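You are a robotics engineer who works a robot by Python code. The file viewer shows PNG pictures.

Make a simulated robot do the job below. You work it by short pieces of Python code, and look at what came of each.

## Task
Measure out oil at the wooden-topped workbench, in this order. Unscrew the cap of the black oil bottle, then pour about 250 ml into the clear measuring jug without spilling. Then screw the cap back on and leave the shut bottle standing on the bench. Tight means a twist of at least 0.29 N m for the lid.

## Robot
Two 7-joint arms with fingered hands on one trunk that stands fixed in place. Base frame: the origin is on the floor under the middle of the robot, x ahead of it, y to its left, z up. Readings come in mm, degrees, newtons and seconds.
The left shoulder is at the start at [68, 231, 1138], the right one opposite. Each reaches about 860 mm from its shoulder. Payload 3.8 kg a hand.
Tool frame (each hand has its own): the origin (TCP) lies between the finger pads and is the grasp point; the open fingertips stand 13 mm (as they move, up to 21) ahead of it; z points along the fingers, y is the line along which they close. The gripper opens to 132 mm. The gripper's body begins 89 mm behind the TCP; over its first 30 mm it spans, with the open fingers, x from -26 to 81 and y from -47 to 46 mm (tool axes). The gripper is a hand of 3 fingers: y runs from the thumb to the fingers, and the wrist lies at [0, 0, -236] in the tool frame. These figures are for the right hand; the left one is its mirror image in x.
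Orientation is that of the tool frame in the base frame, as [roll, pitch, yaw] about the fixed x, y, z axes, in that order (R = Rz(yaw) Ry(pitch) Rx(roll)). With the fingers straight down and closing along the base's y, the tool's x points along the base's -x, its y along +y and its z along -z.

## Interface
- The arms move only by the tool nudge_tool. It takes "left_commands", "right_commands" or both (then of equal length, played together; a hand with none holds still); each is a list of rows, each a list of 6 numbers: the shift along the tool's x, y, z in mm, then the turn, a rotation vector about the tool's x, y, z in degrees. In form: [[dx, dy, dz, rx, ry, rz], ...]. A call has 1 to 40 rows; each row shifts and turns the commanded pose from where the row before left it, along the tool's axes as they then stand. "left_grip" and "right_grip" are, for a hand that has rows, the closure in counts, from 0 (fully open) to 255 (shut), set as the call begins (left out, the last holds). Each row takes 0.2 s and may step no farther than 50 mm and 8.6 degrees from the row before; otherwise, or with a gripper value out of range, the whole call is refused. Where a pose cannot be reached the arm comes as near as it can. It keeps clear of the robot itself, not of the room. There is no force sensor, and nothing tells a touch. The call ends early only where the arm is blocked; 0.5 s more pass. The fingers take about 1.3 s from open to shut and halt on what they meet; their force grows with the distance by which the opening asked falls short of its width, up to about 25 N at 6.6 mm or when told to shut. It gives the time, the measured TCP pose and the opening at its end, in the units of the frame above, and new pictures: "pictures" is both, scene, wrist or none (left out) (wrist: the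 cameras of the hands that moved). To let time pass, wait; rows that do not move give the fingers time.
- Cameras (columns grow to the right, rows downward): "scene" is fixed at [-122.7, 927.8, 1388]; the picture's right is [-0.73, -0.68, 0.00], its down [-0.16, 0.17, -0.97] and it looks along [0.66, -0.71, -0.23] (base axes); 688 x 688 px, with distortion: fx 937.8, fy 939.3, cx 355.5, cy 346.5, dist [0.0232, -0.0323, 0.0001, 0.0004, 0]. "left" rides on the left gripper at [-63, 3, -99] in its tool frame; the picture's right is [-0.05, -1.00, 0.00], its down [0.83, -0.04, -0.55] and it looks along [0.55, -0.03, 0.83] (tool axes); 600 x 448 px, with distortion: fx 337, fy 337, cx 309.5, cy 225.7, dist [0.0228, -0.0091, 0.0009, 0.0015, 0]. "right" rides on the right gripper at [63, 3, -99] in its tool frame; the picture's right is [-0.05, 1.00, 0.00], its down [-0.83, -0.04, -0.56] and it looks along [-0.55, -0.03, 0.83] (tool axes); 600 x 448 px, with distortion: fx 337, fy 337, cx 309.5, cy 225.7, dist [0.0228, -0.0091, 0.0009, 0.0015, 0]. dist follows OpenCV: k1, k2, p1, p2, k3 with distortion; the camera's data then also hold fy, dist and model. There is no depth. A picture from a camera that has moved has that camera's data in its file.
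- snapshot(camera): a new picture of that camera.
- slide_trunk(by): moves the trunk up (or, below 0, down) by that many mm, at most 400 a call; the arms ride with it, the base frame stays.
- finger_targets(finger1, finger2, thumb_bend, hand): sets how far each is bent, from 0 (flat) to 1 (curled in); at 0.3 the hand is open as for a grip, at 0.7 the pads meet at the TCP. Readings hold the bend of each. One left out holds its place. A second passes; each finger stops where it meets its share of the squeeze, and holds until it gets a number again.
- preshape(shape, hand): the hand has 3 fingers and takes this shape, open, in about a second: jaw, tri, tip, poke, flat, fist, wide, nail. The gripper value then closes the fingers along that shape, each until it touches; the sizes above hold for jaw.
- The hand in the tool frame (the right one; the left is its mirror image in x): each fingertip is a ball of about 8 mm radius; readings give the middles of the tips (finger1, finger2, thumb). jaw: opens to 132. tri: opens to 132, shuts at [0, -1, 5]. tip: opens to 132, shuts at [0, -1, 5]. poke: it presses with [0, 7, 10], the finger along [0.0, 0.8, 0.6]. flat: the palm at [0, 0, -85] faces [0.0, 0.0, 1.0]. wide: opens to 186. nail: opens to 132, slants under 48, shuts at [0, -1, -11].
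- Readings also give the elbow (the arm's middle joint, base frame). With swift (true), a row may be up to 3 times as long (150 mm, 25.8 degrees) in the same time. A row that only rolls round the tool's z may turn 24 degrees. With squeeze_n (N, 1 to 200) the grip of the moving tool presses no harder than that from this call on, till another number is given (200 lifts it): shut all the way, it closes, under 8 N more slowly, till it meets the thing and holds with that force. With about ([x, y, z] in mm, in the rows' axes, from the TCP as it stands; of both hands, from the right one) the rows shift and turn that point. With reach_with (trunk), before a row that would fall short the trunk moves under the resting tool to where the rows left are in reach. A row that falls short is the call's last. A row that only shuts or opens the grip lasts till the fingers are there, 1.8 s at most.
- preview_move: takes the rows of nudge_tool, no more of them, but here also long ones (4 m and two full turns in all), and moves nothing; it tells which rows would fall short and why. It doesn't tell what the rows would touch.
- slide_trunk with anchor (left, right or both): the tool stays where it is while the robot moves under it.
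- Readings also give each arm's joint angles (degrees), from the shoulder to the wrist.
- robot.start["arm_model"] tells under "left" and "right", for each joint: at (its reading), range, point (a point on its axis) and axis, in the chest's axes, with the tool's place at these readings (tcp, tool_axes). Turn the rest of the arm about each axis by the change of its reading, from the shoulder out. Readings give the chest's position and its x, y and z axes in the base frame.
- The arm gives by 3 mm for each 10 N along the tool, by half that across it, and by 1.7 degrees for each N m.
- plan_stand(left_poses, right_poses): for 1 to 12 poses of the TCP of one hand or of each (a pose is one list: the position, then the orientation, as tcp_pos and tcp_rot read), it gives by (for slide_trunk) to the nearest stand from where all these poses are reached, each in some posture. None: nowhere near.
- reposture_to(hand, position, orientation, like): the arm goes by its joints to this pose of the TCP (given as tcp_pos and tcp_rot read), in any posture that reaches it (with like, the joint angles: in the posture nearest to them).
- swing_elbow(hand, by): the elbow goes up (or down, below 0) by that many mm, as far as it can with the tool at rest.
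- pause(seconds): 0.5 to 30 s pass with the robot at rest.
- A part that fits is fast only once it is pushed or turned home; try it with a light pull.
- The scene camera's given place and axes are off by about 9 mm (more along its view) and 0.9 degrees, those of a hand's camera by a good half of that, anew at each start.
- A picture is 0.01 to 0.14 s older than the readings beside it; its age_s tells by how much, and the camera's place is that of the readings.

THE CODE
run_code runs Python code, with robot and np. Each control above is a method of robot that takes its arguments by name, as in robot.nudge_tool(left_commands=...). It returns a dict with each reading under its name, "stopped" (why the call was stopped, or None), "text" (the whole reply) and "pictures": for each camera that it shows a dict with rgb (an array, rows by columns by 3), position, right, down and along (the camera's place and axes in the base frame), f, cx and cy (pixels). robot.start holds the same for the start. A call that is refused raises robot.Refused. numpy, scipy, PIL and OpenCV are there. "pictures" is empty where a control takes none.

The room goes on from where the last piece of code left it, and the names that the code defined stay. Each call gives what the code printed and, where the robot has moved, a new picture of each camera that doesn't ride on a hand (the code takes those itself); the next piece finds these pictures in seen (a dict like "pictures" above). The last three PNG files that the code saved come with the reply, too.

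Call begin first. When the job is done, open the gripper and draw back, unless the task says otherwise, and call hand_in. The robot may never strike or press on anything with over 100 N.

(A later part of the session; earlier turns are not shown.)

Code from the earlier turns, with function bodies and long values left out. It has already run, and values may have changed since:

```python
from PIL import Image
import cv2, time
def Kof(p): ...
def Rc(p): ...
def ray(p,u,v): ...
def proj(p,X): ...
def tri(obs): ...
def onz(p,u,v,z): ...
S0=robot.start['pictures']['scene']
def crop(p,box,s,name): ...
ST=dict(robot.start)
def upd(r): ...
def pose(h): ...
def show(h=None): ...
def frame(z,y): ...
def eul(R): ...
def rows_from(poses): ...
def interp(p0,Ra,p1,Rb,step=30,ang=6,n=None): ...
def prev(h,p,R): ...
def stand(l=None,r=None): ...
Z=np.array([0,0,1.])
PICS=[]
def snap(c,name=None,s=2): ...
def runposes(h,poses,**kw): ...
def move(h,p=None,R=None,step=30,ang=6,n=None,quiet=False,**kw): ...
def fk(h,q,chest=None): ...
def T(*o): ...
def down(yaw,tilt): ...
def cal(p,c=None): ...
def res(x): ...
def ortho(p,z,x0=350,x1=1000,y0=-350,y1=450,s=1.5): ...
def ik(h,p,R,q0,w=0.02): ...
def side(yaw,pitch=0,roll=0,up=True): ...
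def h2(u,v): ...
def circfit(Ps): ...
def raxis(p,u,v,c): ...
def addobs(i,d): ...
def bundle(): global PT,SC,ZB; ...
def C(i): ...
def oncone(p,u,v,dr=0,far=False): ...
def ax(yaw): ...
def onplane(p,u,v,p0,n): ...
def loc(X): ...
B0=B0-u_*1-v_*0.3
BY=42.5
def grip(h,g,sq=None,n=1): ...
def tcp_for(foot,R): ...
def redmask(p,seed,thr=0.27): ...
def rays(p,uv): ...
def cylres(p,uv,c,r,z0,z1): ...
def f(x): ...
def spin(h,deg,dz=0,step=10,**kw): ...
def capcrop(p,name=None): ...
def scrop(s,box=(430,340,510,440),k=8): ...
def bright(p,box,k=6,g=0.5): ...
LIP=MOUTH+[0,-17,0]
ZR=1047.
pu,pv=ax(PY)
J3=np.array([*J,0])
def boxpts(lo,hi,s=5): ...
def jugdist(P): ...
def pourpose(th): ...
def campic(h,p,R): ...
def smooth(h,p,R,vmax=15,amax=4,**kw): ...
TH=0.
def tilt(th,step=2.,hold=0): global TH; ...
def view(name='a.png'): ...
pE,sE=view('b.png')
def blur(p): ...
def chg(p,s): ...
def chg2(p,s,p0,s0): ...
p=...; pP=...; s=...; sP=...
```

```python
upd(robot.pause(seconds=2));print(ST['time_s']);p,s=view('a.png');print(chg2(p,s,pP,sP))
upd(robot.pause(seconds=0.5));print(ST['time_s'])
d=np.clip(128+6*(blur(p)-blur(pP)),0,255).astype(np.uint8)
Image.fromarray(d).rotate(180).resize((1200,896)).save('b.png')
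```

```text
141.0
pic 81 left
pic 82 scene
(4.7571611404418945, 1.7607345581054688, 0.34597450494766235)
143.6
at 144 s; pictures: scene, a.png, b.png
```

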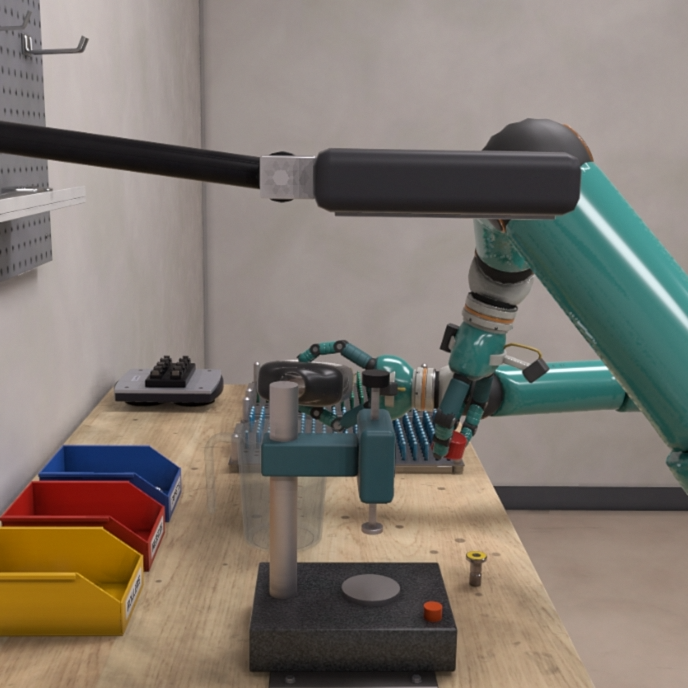

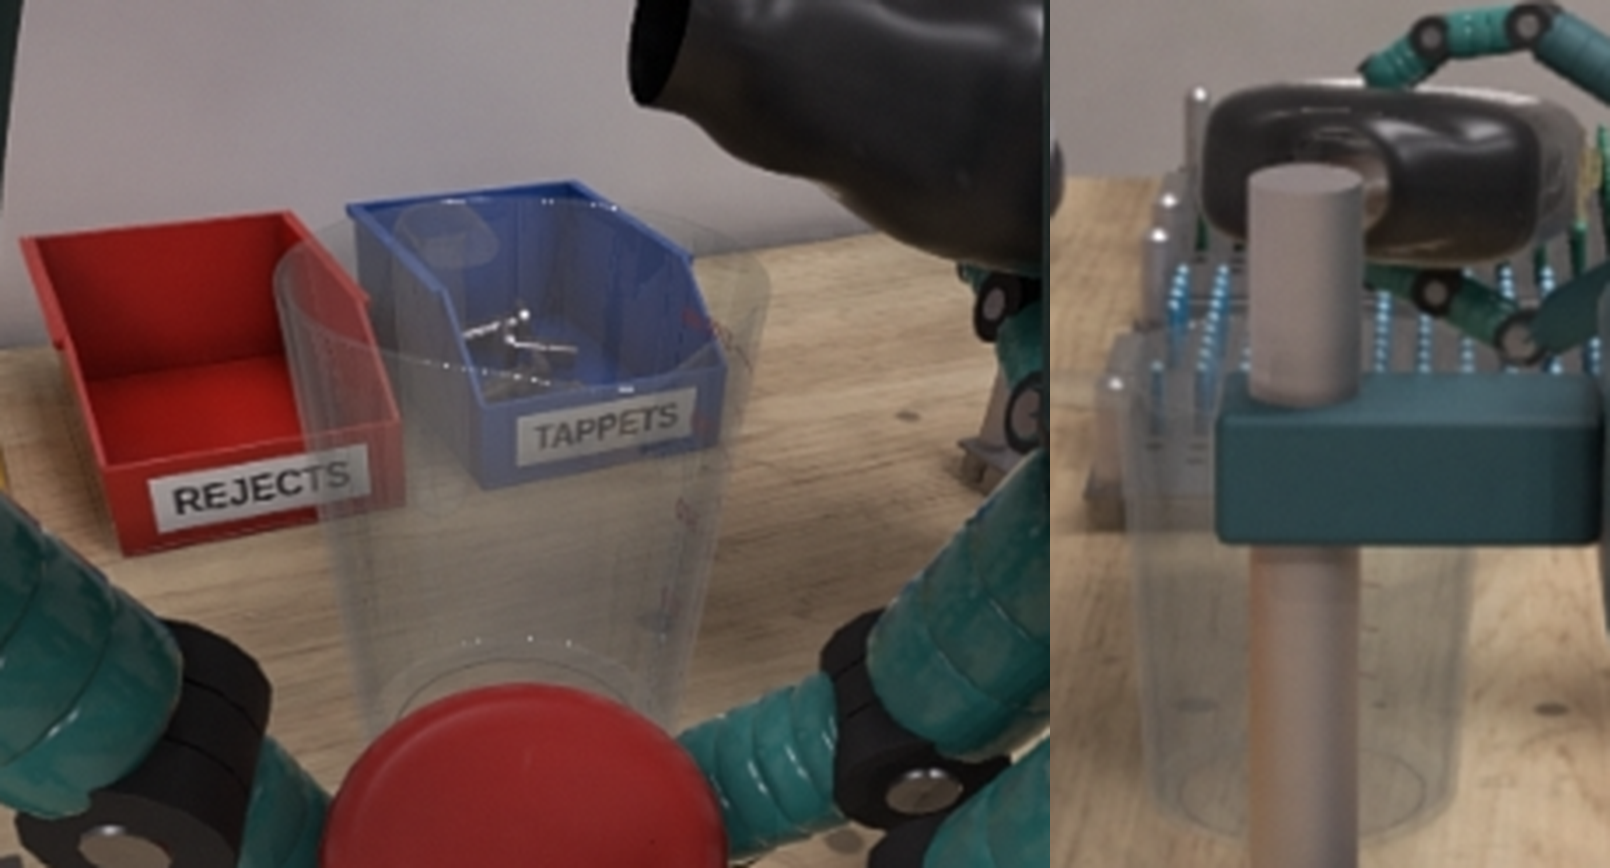

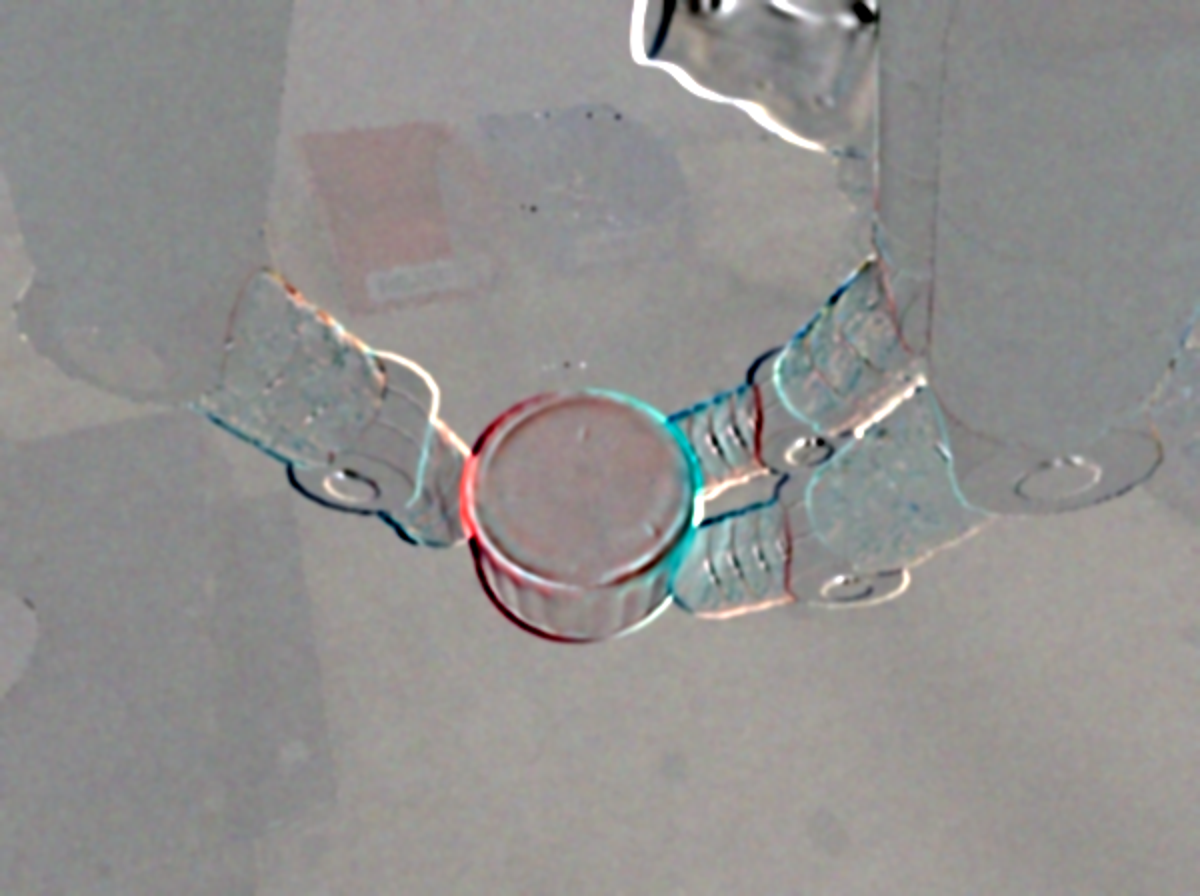

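```python
print(ST['right_fingertips'],ST['left_fingertips'],ST['right_finger_gap'],ST['left_finger_gap']);show()
pr_=snap('right','b.png');p2,s2=view('a.png')
upd(robot.pause(seconds=0.5));print(ST['time_s'],ST['right_fingertips'],ST['left_fingertips'])
def mouthx(p):
    g=p['rgb'].astype(float).mean(2)[428:436].mean(0);i=np.where(g[200:340]<70)[0].max()+200;return round(i+(70-g[i])/(g[i+1]-g[i]),2)
print([mouthx(PICS[i]) for i in (69,71,73,75,77,79,81,84)])
print([redmask(PICS[i],(308,200)).mean(0).round(1).tolist() for i in (32,51,69,71,73,75,77,79,81,84)])
```

```text
[[12.2, 34.7, 4.8], [-12.7, 34.6, 4.5], [0.4, -33.3, 4.7]] [[-12.0, 21.8, 5.0], [11.8, 19.1, 4.8], [0.4, -26.2, 4.2]] 51.1 30.7
left [508.7, 72.7, 1060.6] [179.7, -14.8, 19.0] gap 30.7 q [162.3, 46.7, -123.9, 98.8, -55.3, 65.6, 172.4] el [280.3, 282.0, 1377.7] t 143.6
right [780.9, 40.3, 1073.4] [90.1, -10.2, 125.3] gap 51.1 q [99.6, 40.9, -69.9, 73.2, -10.3, -18.1, 105.3] el [385.9, -315.5, 1087.1] t 143.6
pic 83 right
pic 84 left
pic 85 scene
151.0 [[12.2, 34.7, 4.8], [-12.1, 34.3, 4.9], [0.4, -33.3, 4.7]] [[-12.0, 21.8, 5.0], [11.9, 19.9, 5.0], [0.7, -25.2, 4.0]]
[np.float64(281.67), np.float64(281.39), np.float64(281.02), np.float64(282.05), np.float64(282.47), np.float64(282.29), np.float64(279.7), np.float64(278.26)]
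[[307.9, 190.5], [306.1, 190.3], [305.6, 190.4], [308.0, 190.4], [307.8, 190.5], [307.8, 190.4], [307.7, 190.4], [307.7, 190.4], [308.3, 190.3], [307.4, 190.1]]
at 151 s; pictures: scene, b.png, a.png
```

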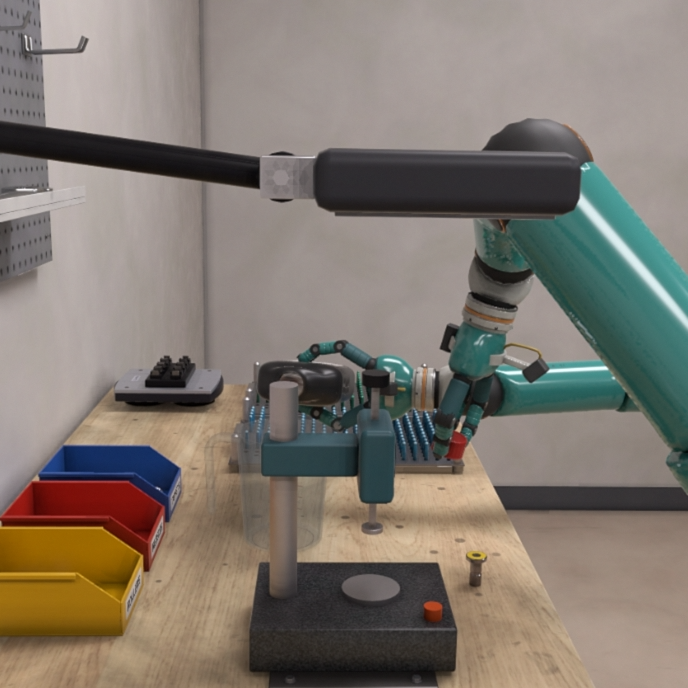

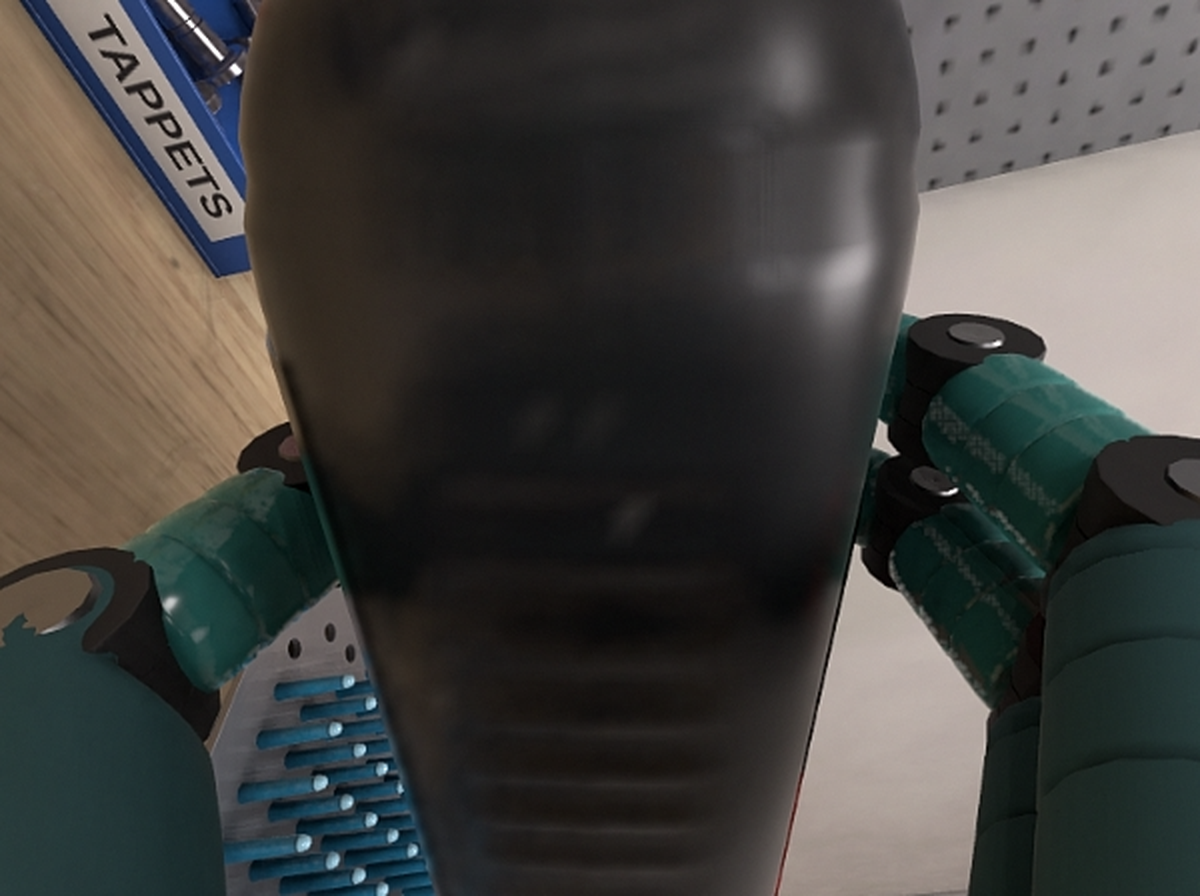

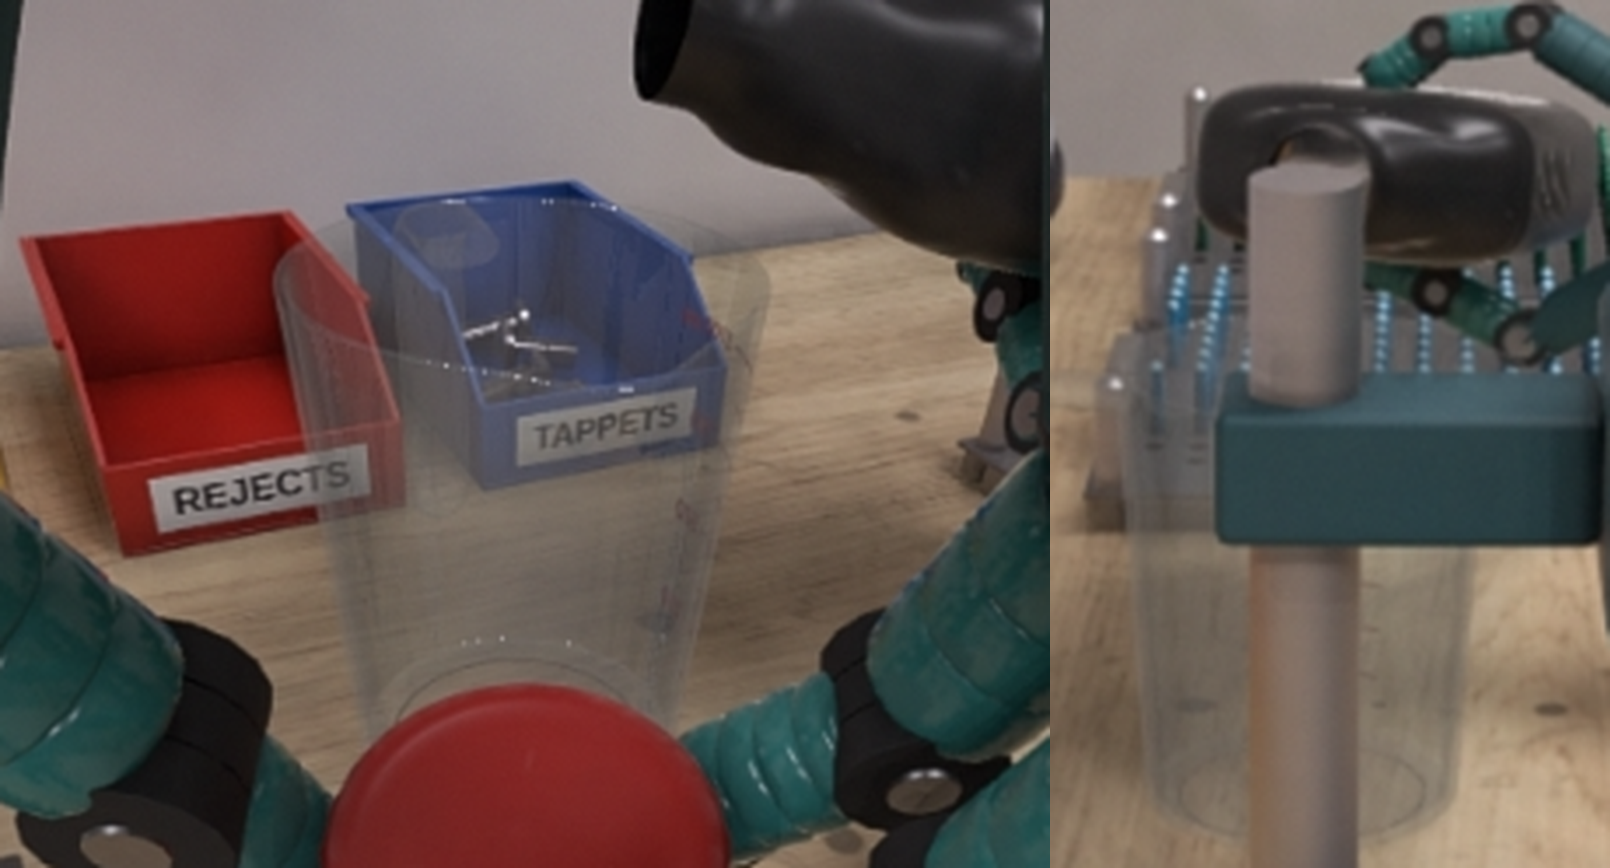

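```python
pre=[snap('right') for _ in range(3)]
tilt(70,1.0,3)
post=[]
for _ in range(3):
    post.append(snap('right'));upd(robot.pause(seconds=0.5));print(ST['time_s'],ST['right_fingertips'])
def edges(p):
    g=p['rgb'].astype(float).mean(2);return None
ims=[np.array(Image.fromarray(q['rgb'])) for q in [PICS[13],pr_]+pre+post+[PICS[12]]]
Image.fromarray((np.clip(np.vstack([np.hstack(ims[i:i+3]) for i in (0,3,6)])/255*1.8,0,1)*255).astype(np.uint8)).save('b.png')
view('a.png');
```

```text
pic 86 right
pic 87 right
pic 88 right
cmd 70.00 meas 70.00 lip u,v,H [ -0.3 -26.9  37.9] gap 51.1 t 159.6
pic 89 right
160.9 [[12.0, 36.1, 5.0], [-12.1, 34.3, 4.9], [0.4, -33.3, 4.7]]
pic 90 right
162.3 [[12.0, 36.1, 5.0], [-12.1, 34.3, 4.9], [0.4, -33.3, 4.7]]
pic 91 right
163.7 [[12.0, 36.1, 5.0], [-12.1, 34.3, 4.9], [0.4, -33.3, 4.7]]
pic 92 left
pic 93 scene
at 167 s; pictures: scene, b.png, a.png
```

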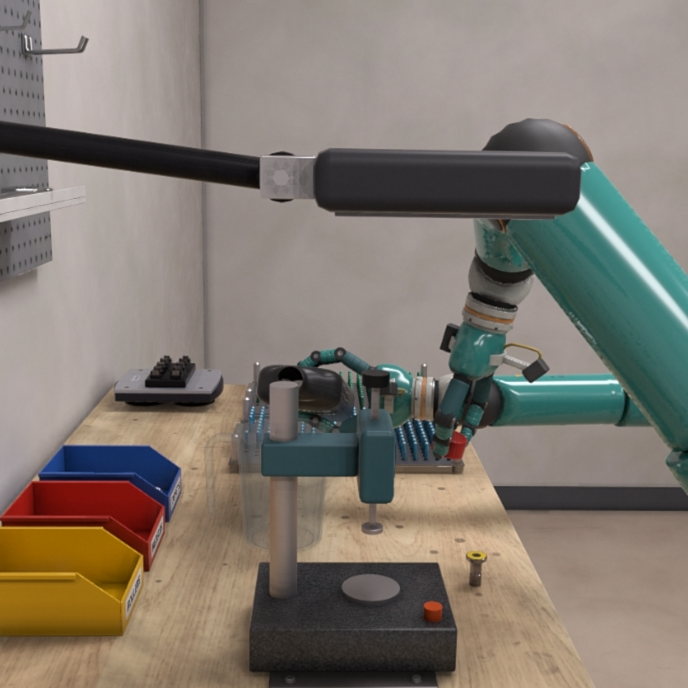

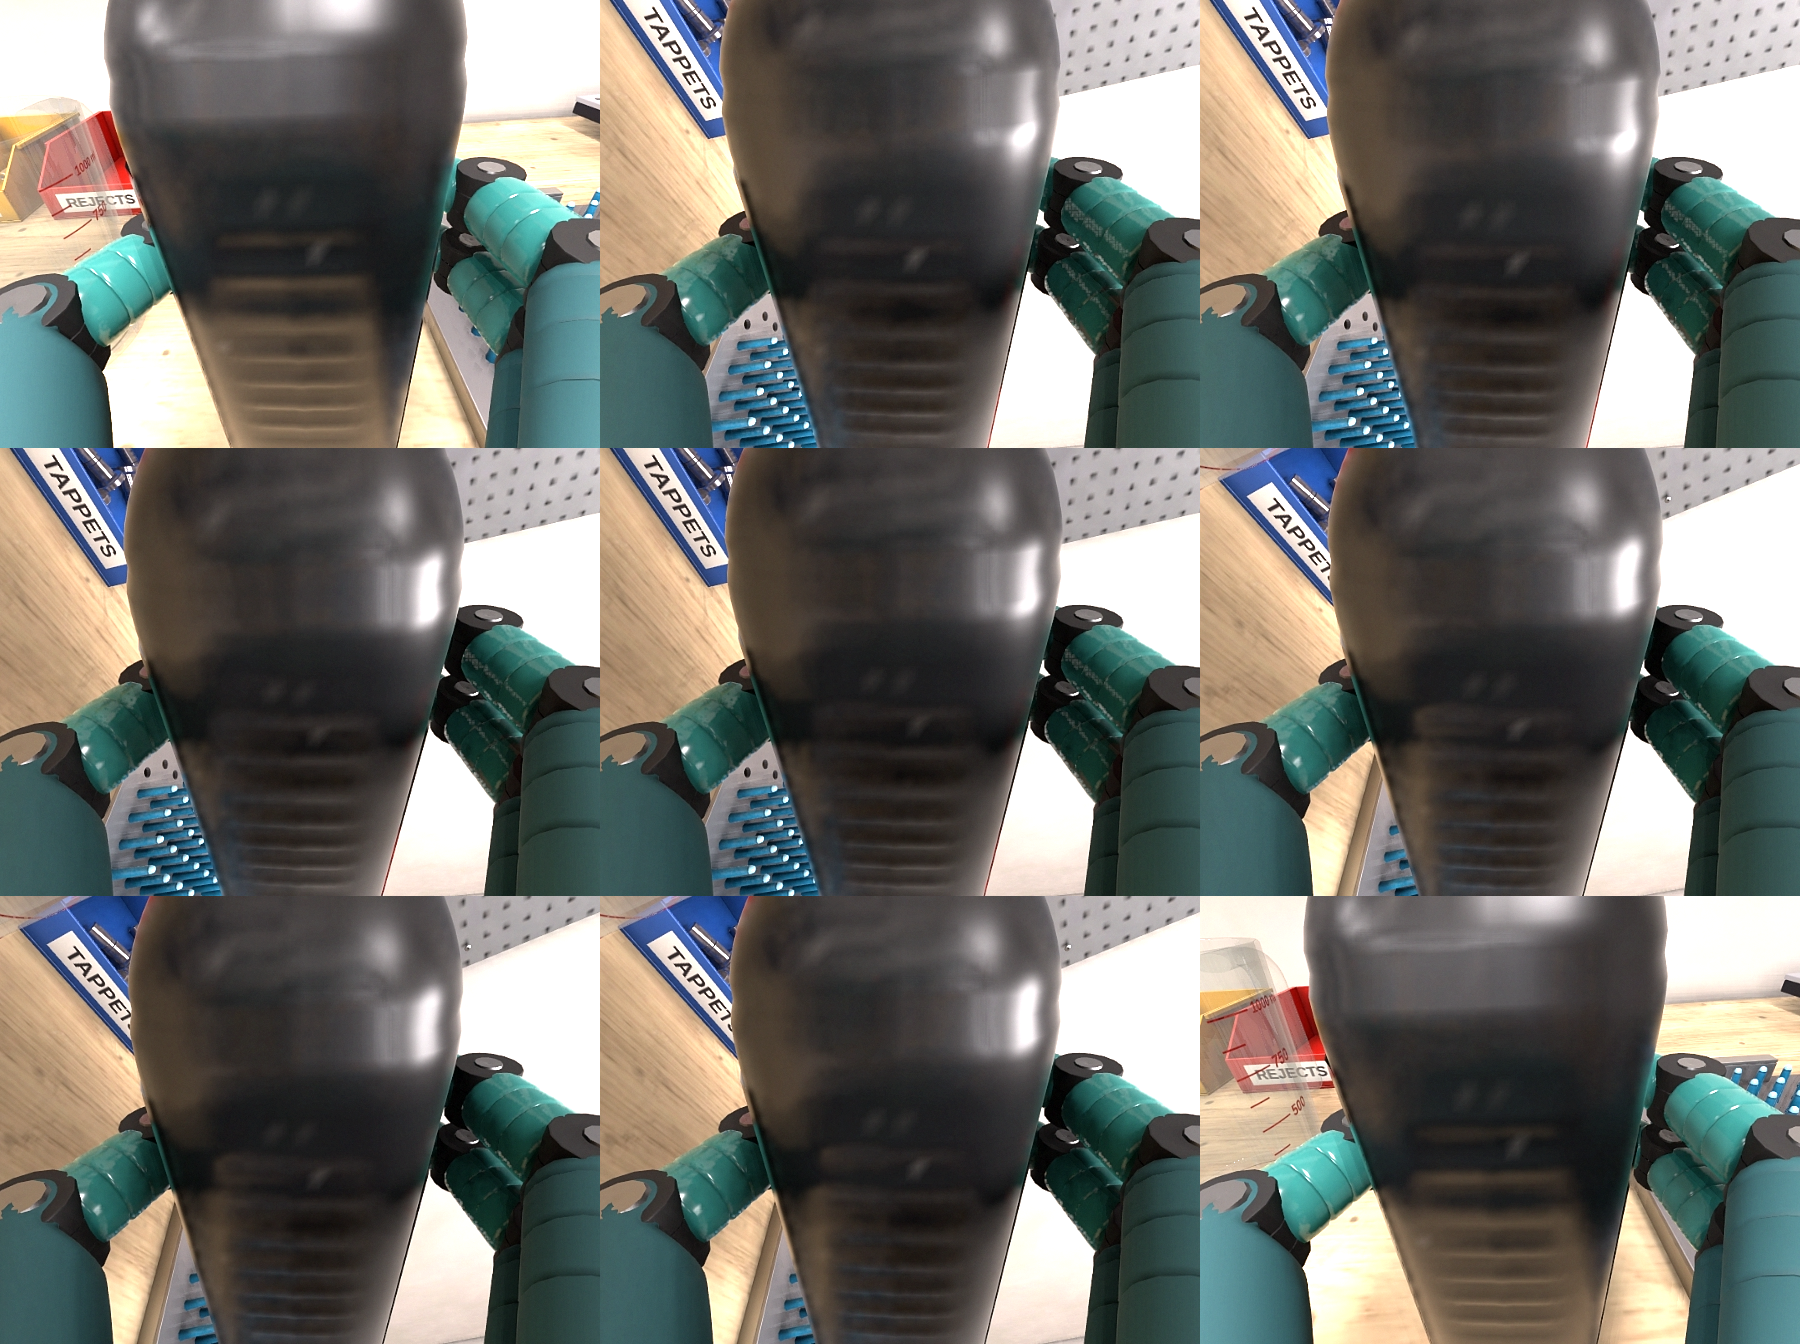

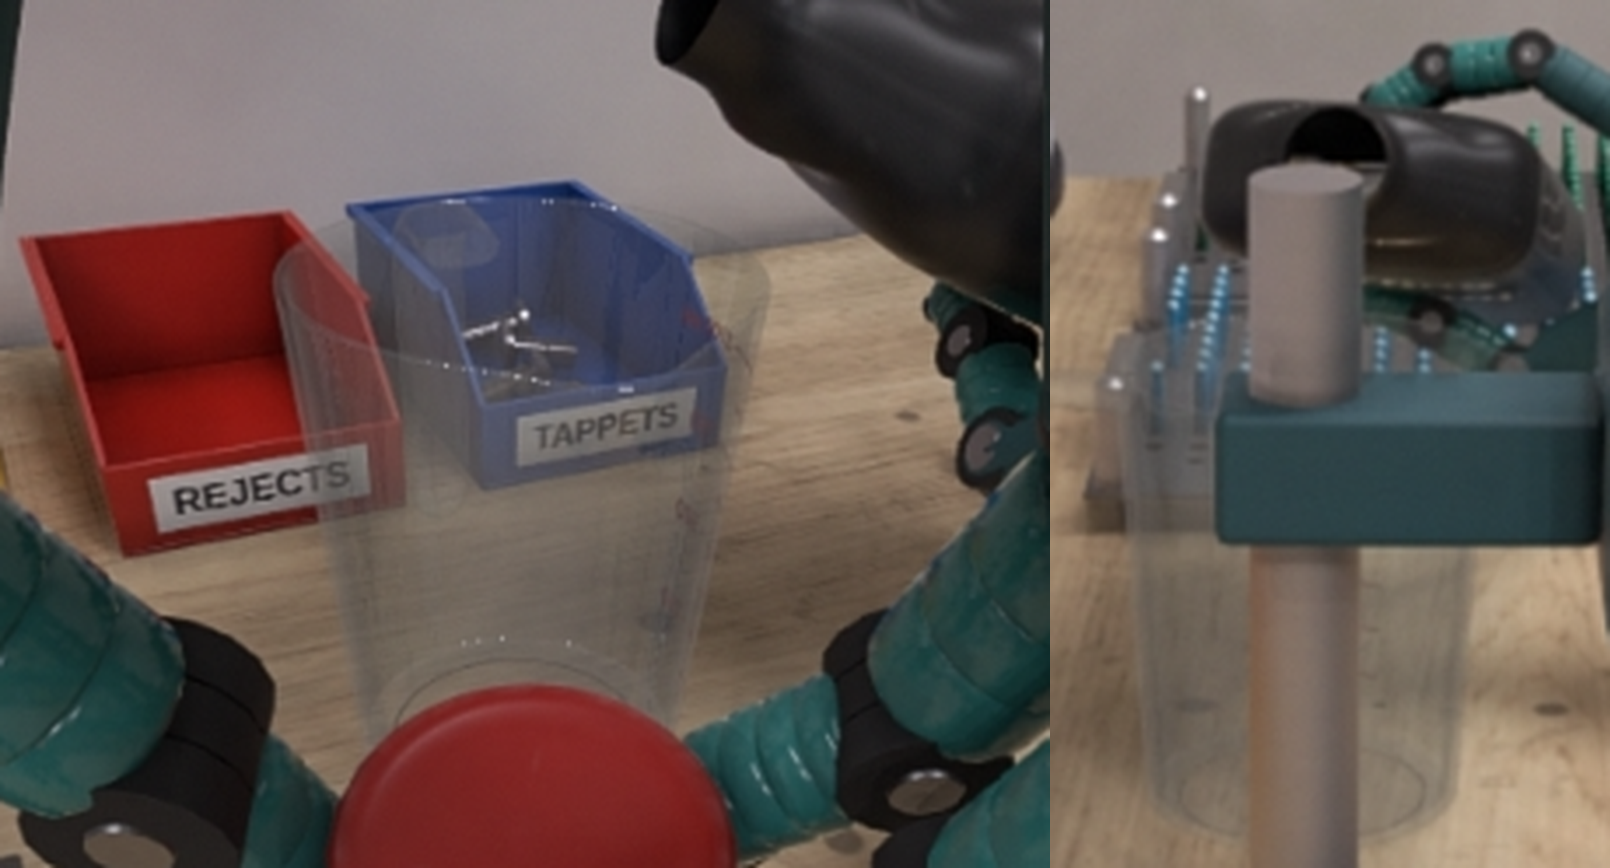

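```python
tilt(0,2.0,3)
ims=[]
for _ in range(3):
    ims.append(snap('right')['rgb']);upd(robot.pause(seconds=0.5));print(ST['time_s'],ST['right_fingertips'])
Image.fromarray((np.clip(np.vstack([np.hstack([PICS[13]['rgb'],ims[0]]),np.hstack(ims[1:])])/255*1.8,0,1)*255).astype(np.uint8)).save('b.png')
s=snap('scene');crop(s,(230,300,430,560),4,'a.png')
```

```text
cmd 0.00 meas 0.30 lip u,v,H [  -1.1 -133.8  103.8] gap 51.1 t 178.6
pic 94 right
179.1 [[12.0, 36.1, 5.0], [-11.6, 34.8, 5.1], [0.4, -33.3, 4.7]]
pic 95 right
179.6 [[12.0, 36.1, 5.0], [-11.6, 34.8, 5.1], [0.4, -33.3, 4.7]]
pic 96 right
180.1 [[12.0, 36.1, 5.0], [-11.6, 34.8, 5.1], [0.4, -33.3, 4.7]]
pic 97 scene
at 180 s; pictures: scene, b.png, a.png
```

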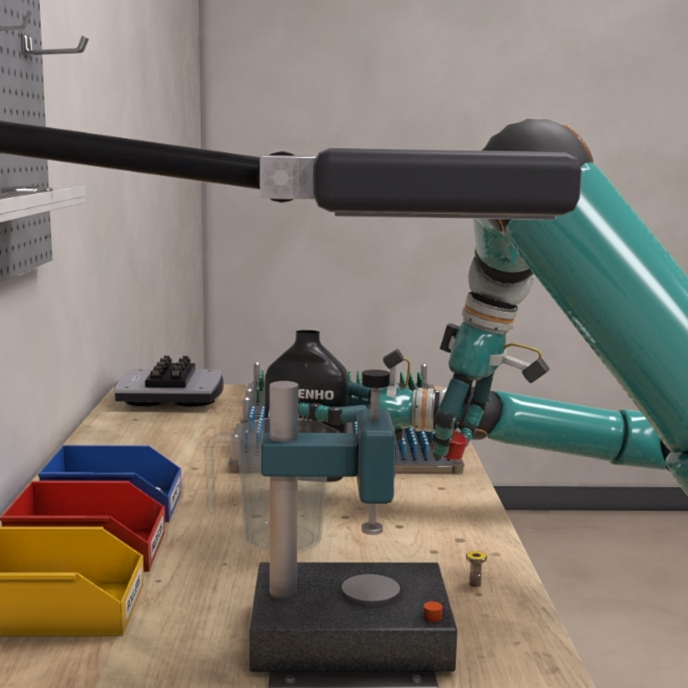

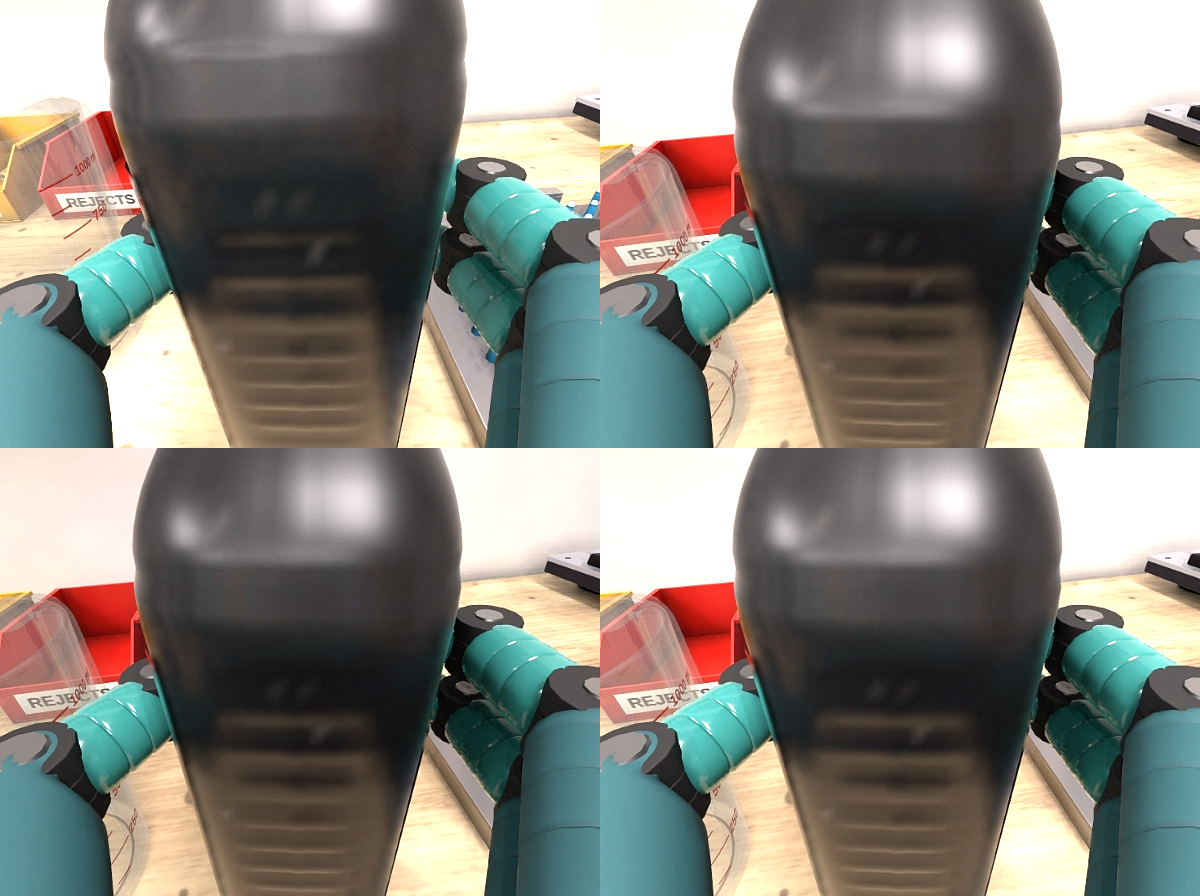

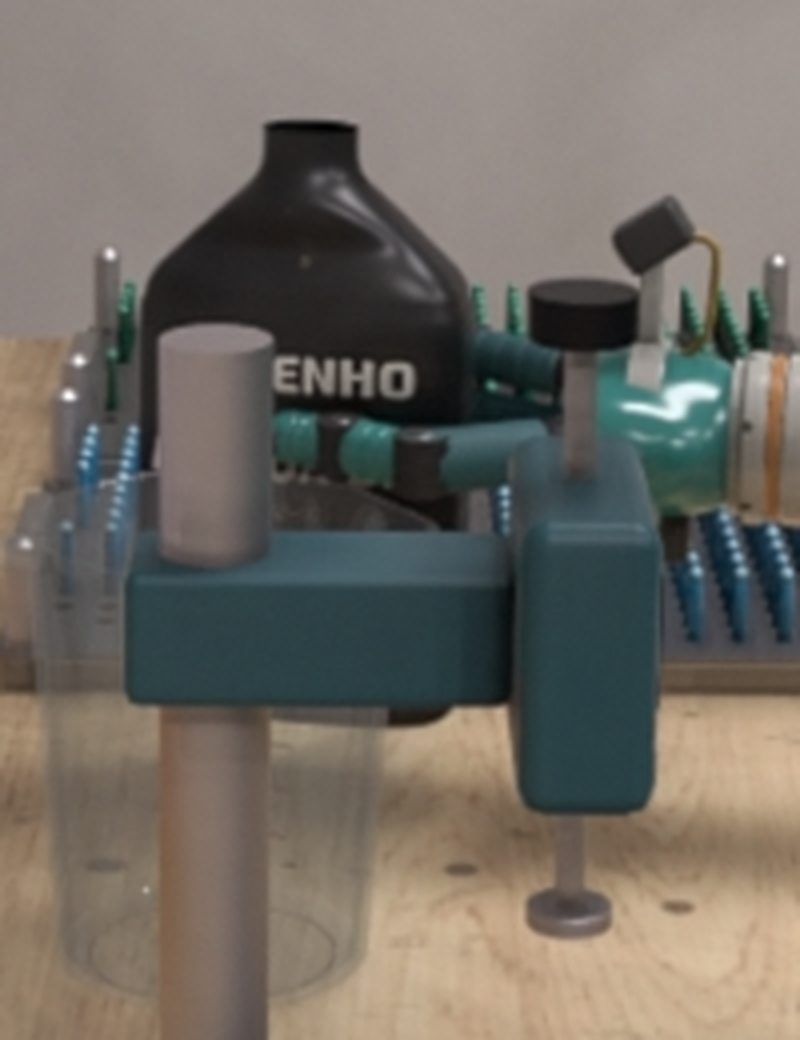

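```python
Rn=side(BY);u_,v_=ax(BY)
pB0=B0-u_*5+v_*1.5
smooth('right',pB0+Z*125,Rn,12)
smooth('right',pB0+Z*106,Rn,4)
upd(robot.pause(seconds=0.5));pq=snap('right');s=snap('scene')
Image.fromarray(np.hstack([scrop(S0,(280,320,420,510),4),scrop(s,(280,320,420,510),4)])).save('a.png')
Image.fromarray(pq['rgb']).save('b.png')
```

```text
right err [0.1 2.5 2.4] [0.2 0.4 0.1]
right [774.9, -14.7, 1028.5] [-108.3, -89.5, -29.1] gap 51.1 q [87.2, 44.7, -57.9, 71.7, 24.9, -0.5, 140.1] el [360.7, -356.1, 1038.7] t 182.4
right err [-0.8 -1.6  1.5] [ 0.2 -0.5  0.2]
right [774.0, -18.8, 1008.6] [20.0, -89.5, -157.3] gap 51.1 q [84.3, 43.3, -56.0, 70.3, 23.5, 1.5, 138.0] el [360.5, -356.3, 1019.6] t 184.4
pic 98 right
pic 99 scene
at 185 s; pictures: scene, a.png, b.png
```

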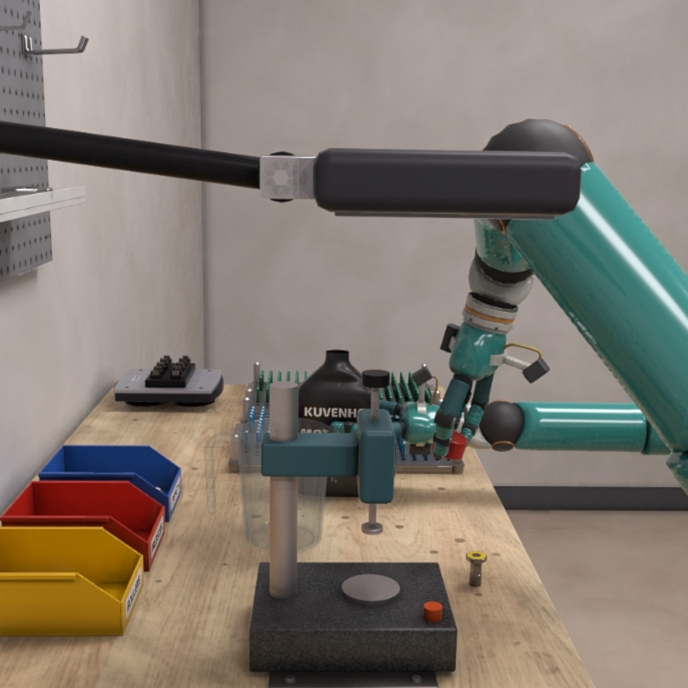

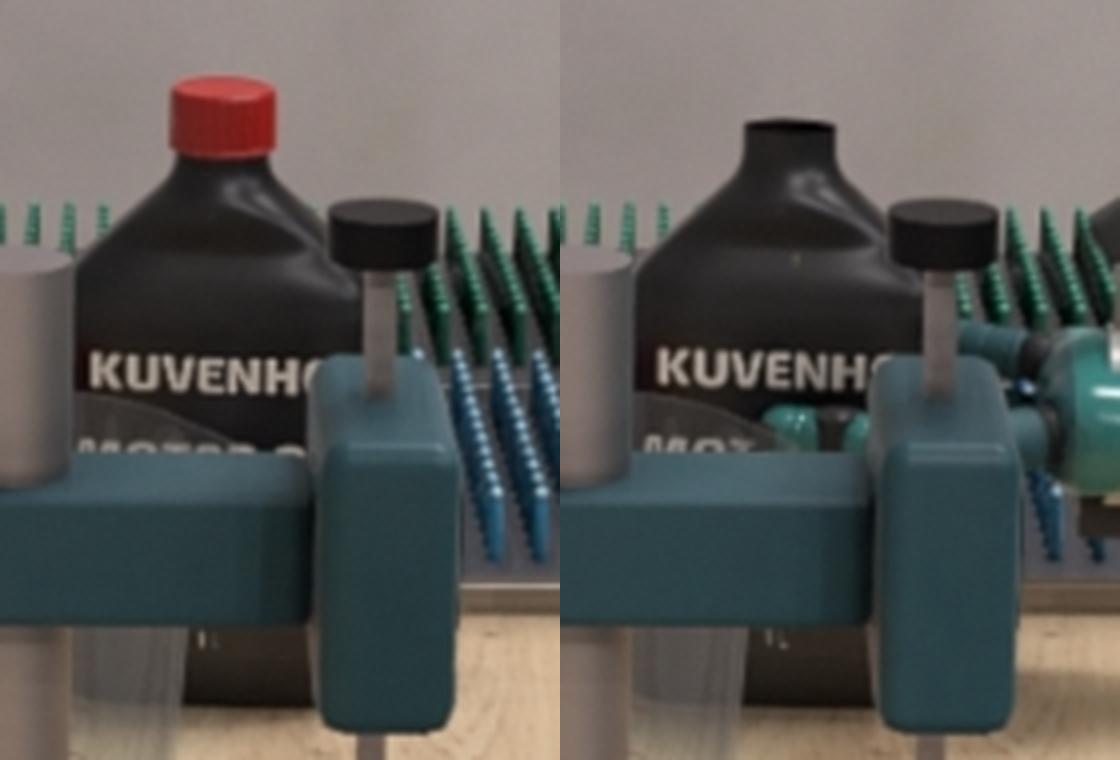

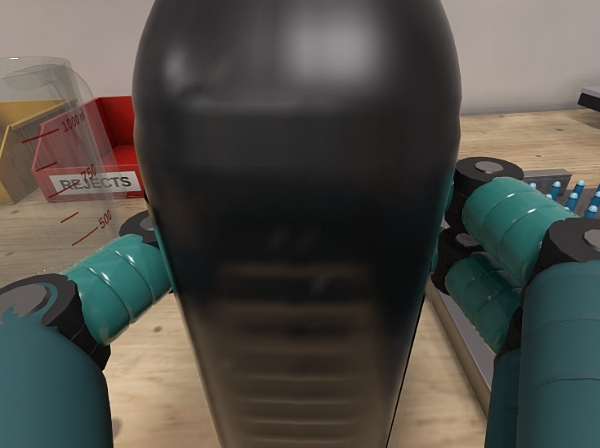

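```python
upd(robot.nudge_tool(right_commands=[[-1.5,0,0,0,0,0],[0]*6]))
grip('right',255,5,3);grip('right',85,200,3);show('right')
move('left',[560,95,1110],down(190,-38),step=15,ang=4)
p=snap('left');Image.fromarray(p['rgb']).rotate(180).resize((1500,1120),Image.LANCZOS).save('a.png')
s=snap('scene');crop(s,(230,330,400,570),5,'b.png')
```

```text
right gap 52.7 [0.53, 0.53, 0.55] [[12.0, 36.1, 5.0], [-12.0, 35.7, 4.4], [0.0, -34.0, 4.1]]
right gap 87.3 [0.43, 0.44, 0.44] [[12.2, 52.1, 6.3], [-12.3, 52.3, 4.8], [0.2, -53.6, 4.3]]
right [777.1, -19.7, 1004.8] [15.7, -89.7, -153.1] gap 87.3 q [84.0, 43.0, -55.9, 70.0, 23.5, 1.7, 137.8] el [357.7, -357.8, 1015.7] t 188.7
left err [-21.1 -10.2 -22.3] [-2.2 10.   3.9]
left [538.9, 84.8, 1087.7] [179.9, -27.8, 14.0] gap 30.7 q [169.2, 46.3, -129.9, 102.6, -64.4, 58.7, 172.8] el [254.3, 275.1, 1399.5] t 190.0
pic 100 left
pic 101 scene
at 190 s; pictures: scene, a.png, b.png
```

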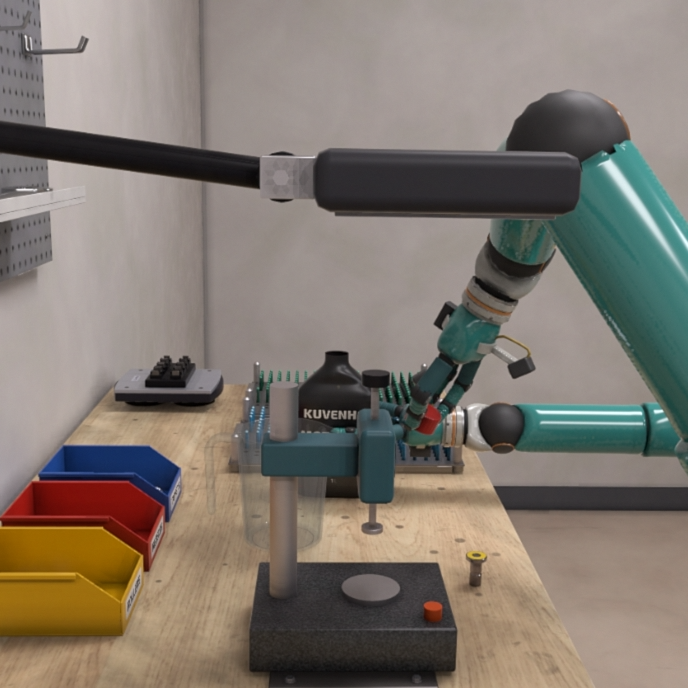

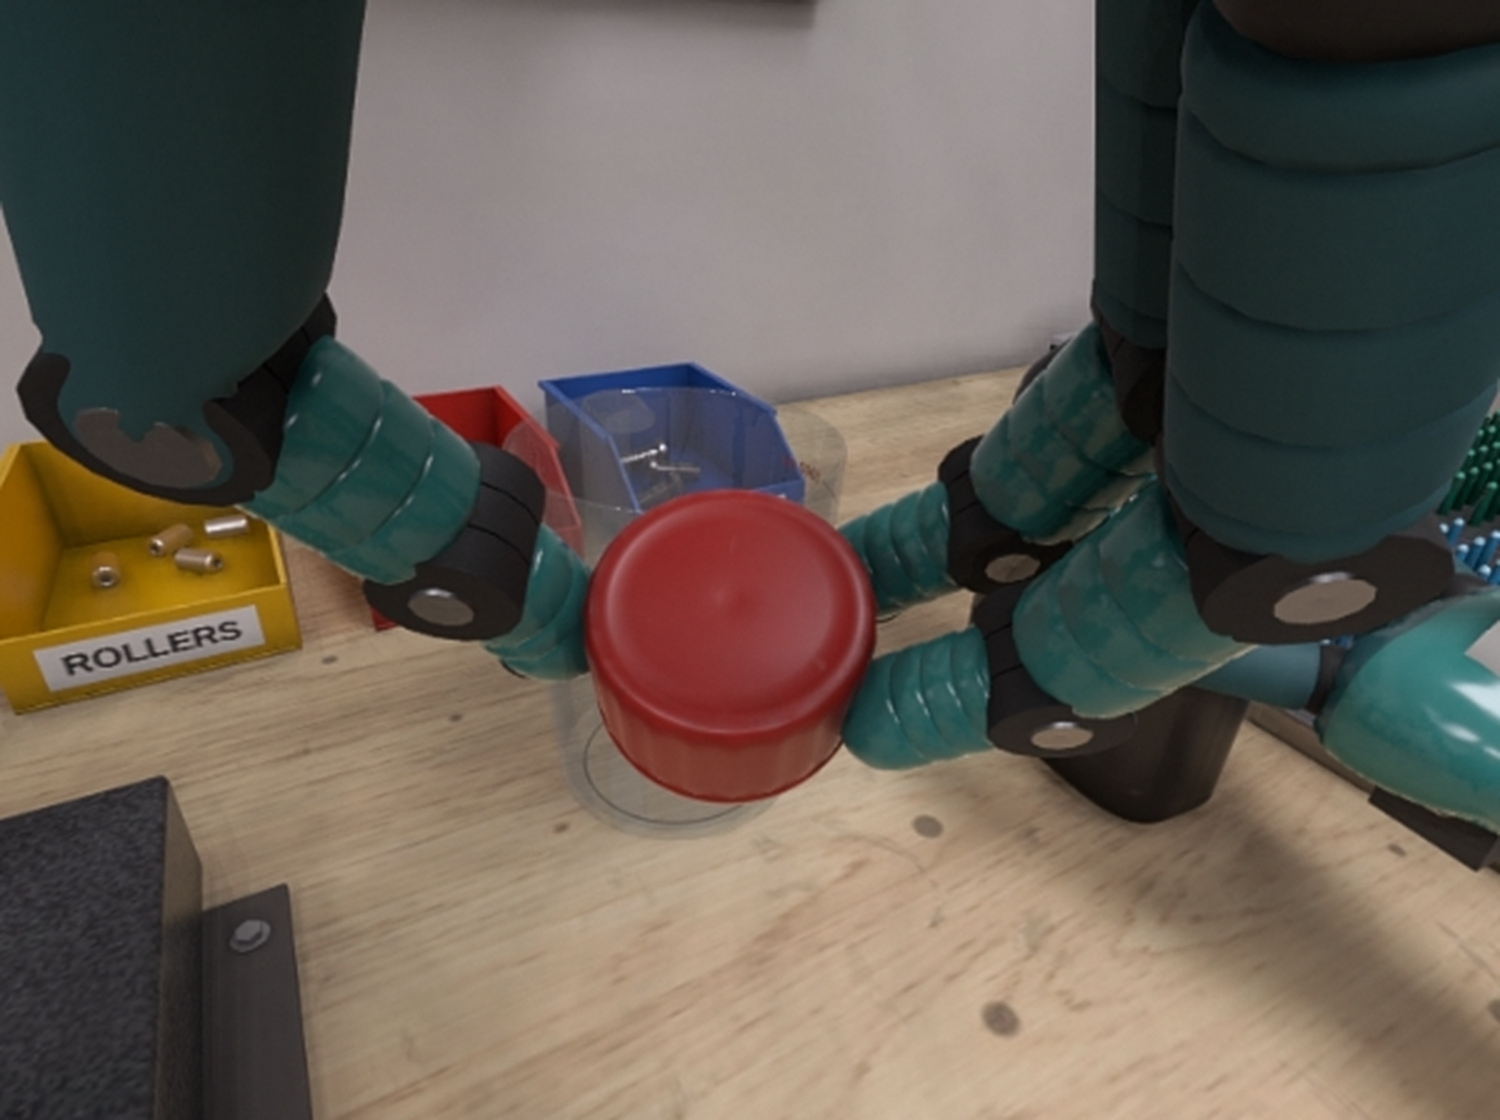

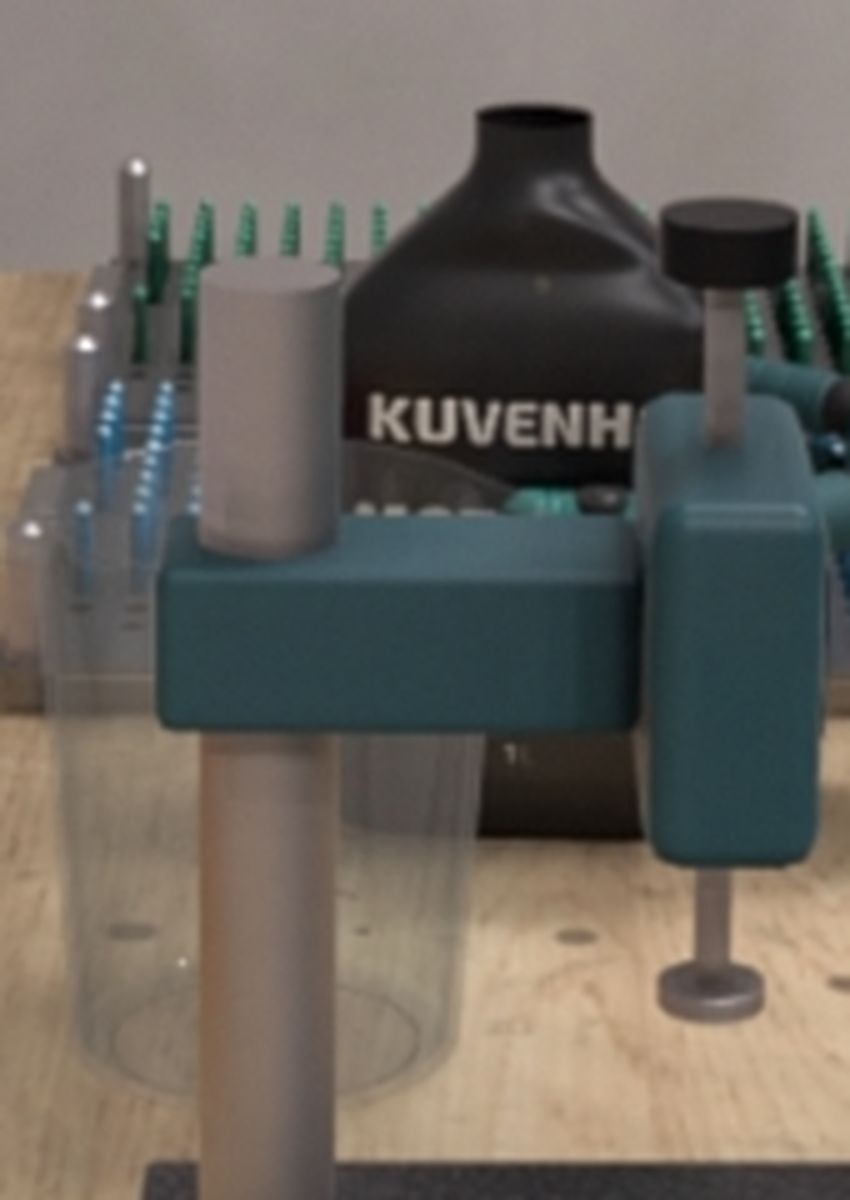

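```python
move('left',[470,110,1150],down(190,-12),step=20,ang=4)
move('right',B0-u_*110+Z*104,side(BY),step=12)
grip('right',0,200,1)
move('right',B0-u_*150+v_*75+Z*150,side(32,-3),step=15,ang=4)
p=snap('right','a.png')
uv=proj(cal(p),B0+v_*28+Z*165)[0];print(uv)
Image.fromarray(bright(p,(int(uv[0]-70),max(0,int(uv[1]-70)),int(uv[0]+70),int(uv[1]+70)),6)).save('b.png')
```

```text
left err [-0.4  0.8  2.4] [ 0.3 -0.4 -0.1]
left [469.6, 110.8, 1152.4] [-179.8, -12.4, 9.9] gap 30.0 q [160.9, 60.8, -106.7, 99.1, -56.6, 85.2, 162.3] el [261.2, 354.9, 1367.0] t 191.5
right err [-1.9  0.8  2.2] [-0.2  0.  -0.2]
right [696.5, -88.4, 1007.3] [140.2, -89.8, 82.1] gap 87.3 q [68.5, 57.1, -45.0, 94.8, 23.9, -4.9, 136.0] el [298.2, -443.3, 1003.9] t 193.7
right gap 132.0 [0.3, 0.3, 0.3] [[11.3, 74.6, 5.3], [-12.0, 73.9, 5.3], [0.0, -74.6, 5.2]]
right err [-0.4 -0.8 -1.6] [0.2 0.1 0.1]
right [617.8, -61.8, 1049.5] [-3.6, -87.0, -144.3] gap 132.0 q [55.2, 45.2, -27.4, 120.2, 5.5, -36.7, 138.3] el [266.0, -414.5, 919.8] t 196.4
pic 102 right
[332.9  84.7]
at 196 s; pictures: scene, a.png, b.png
```

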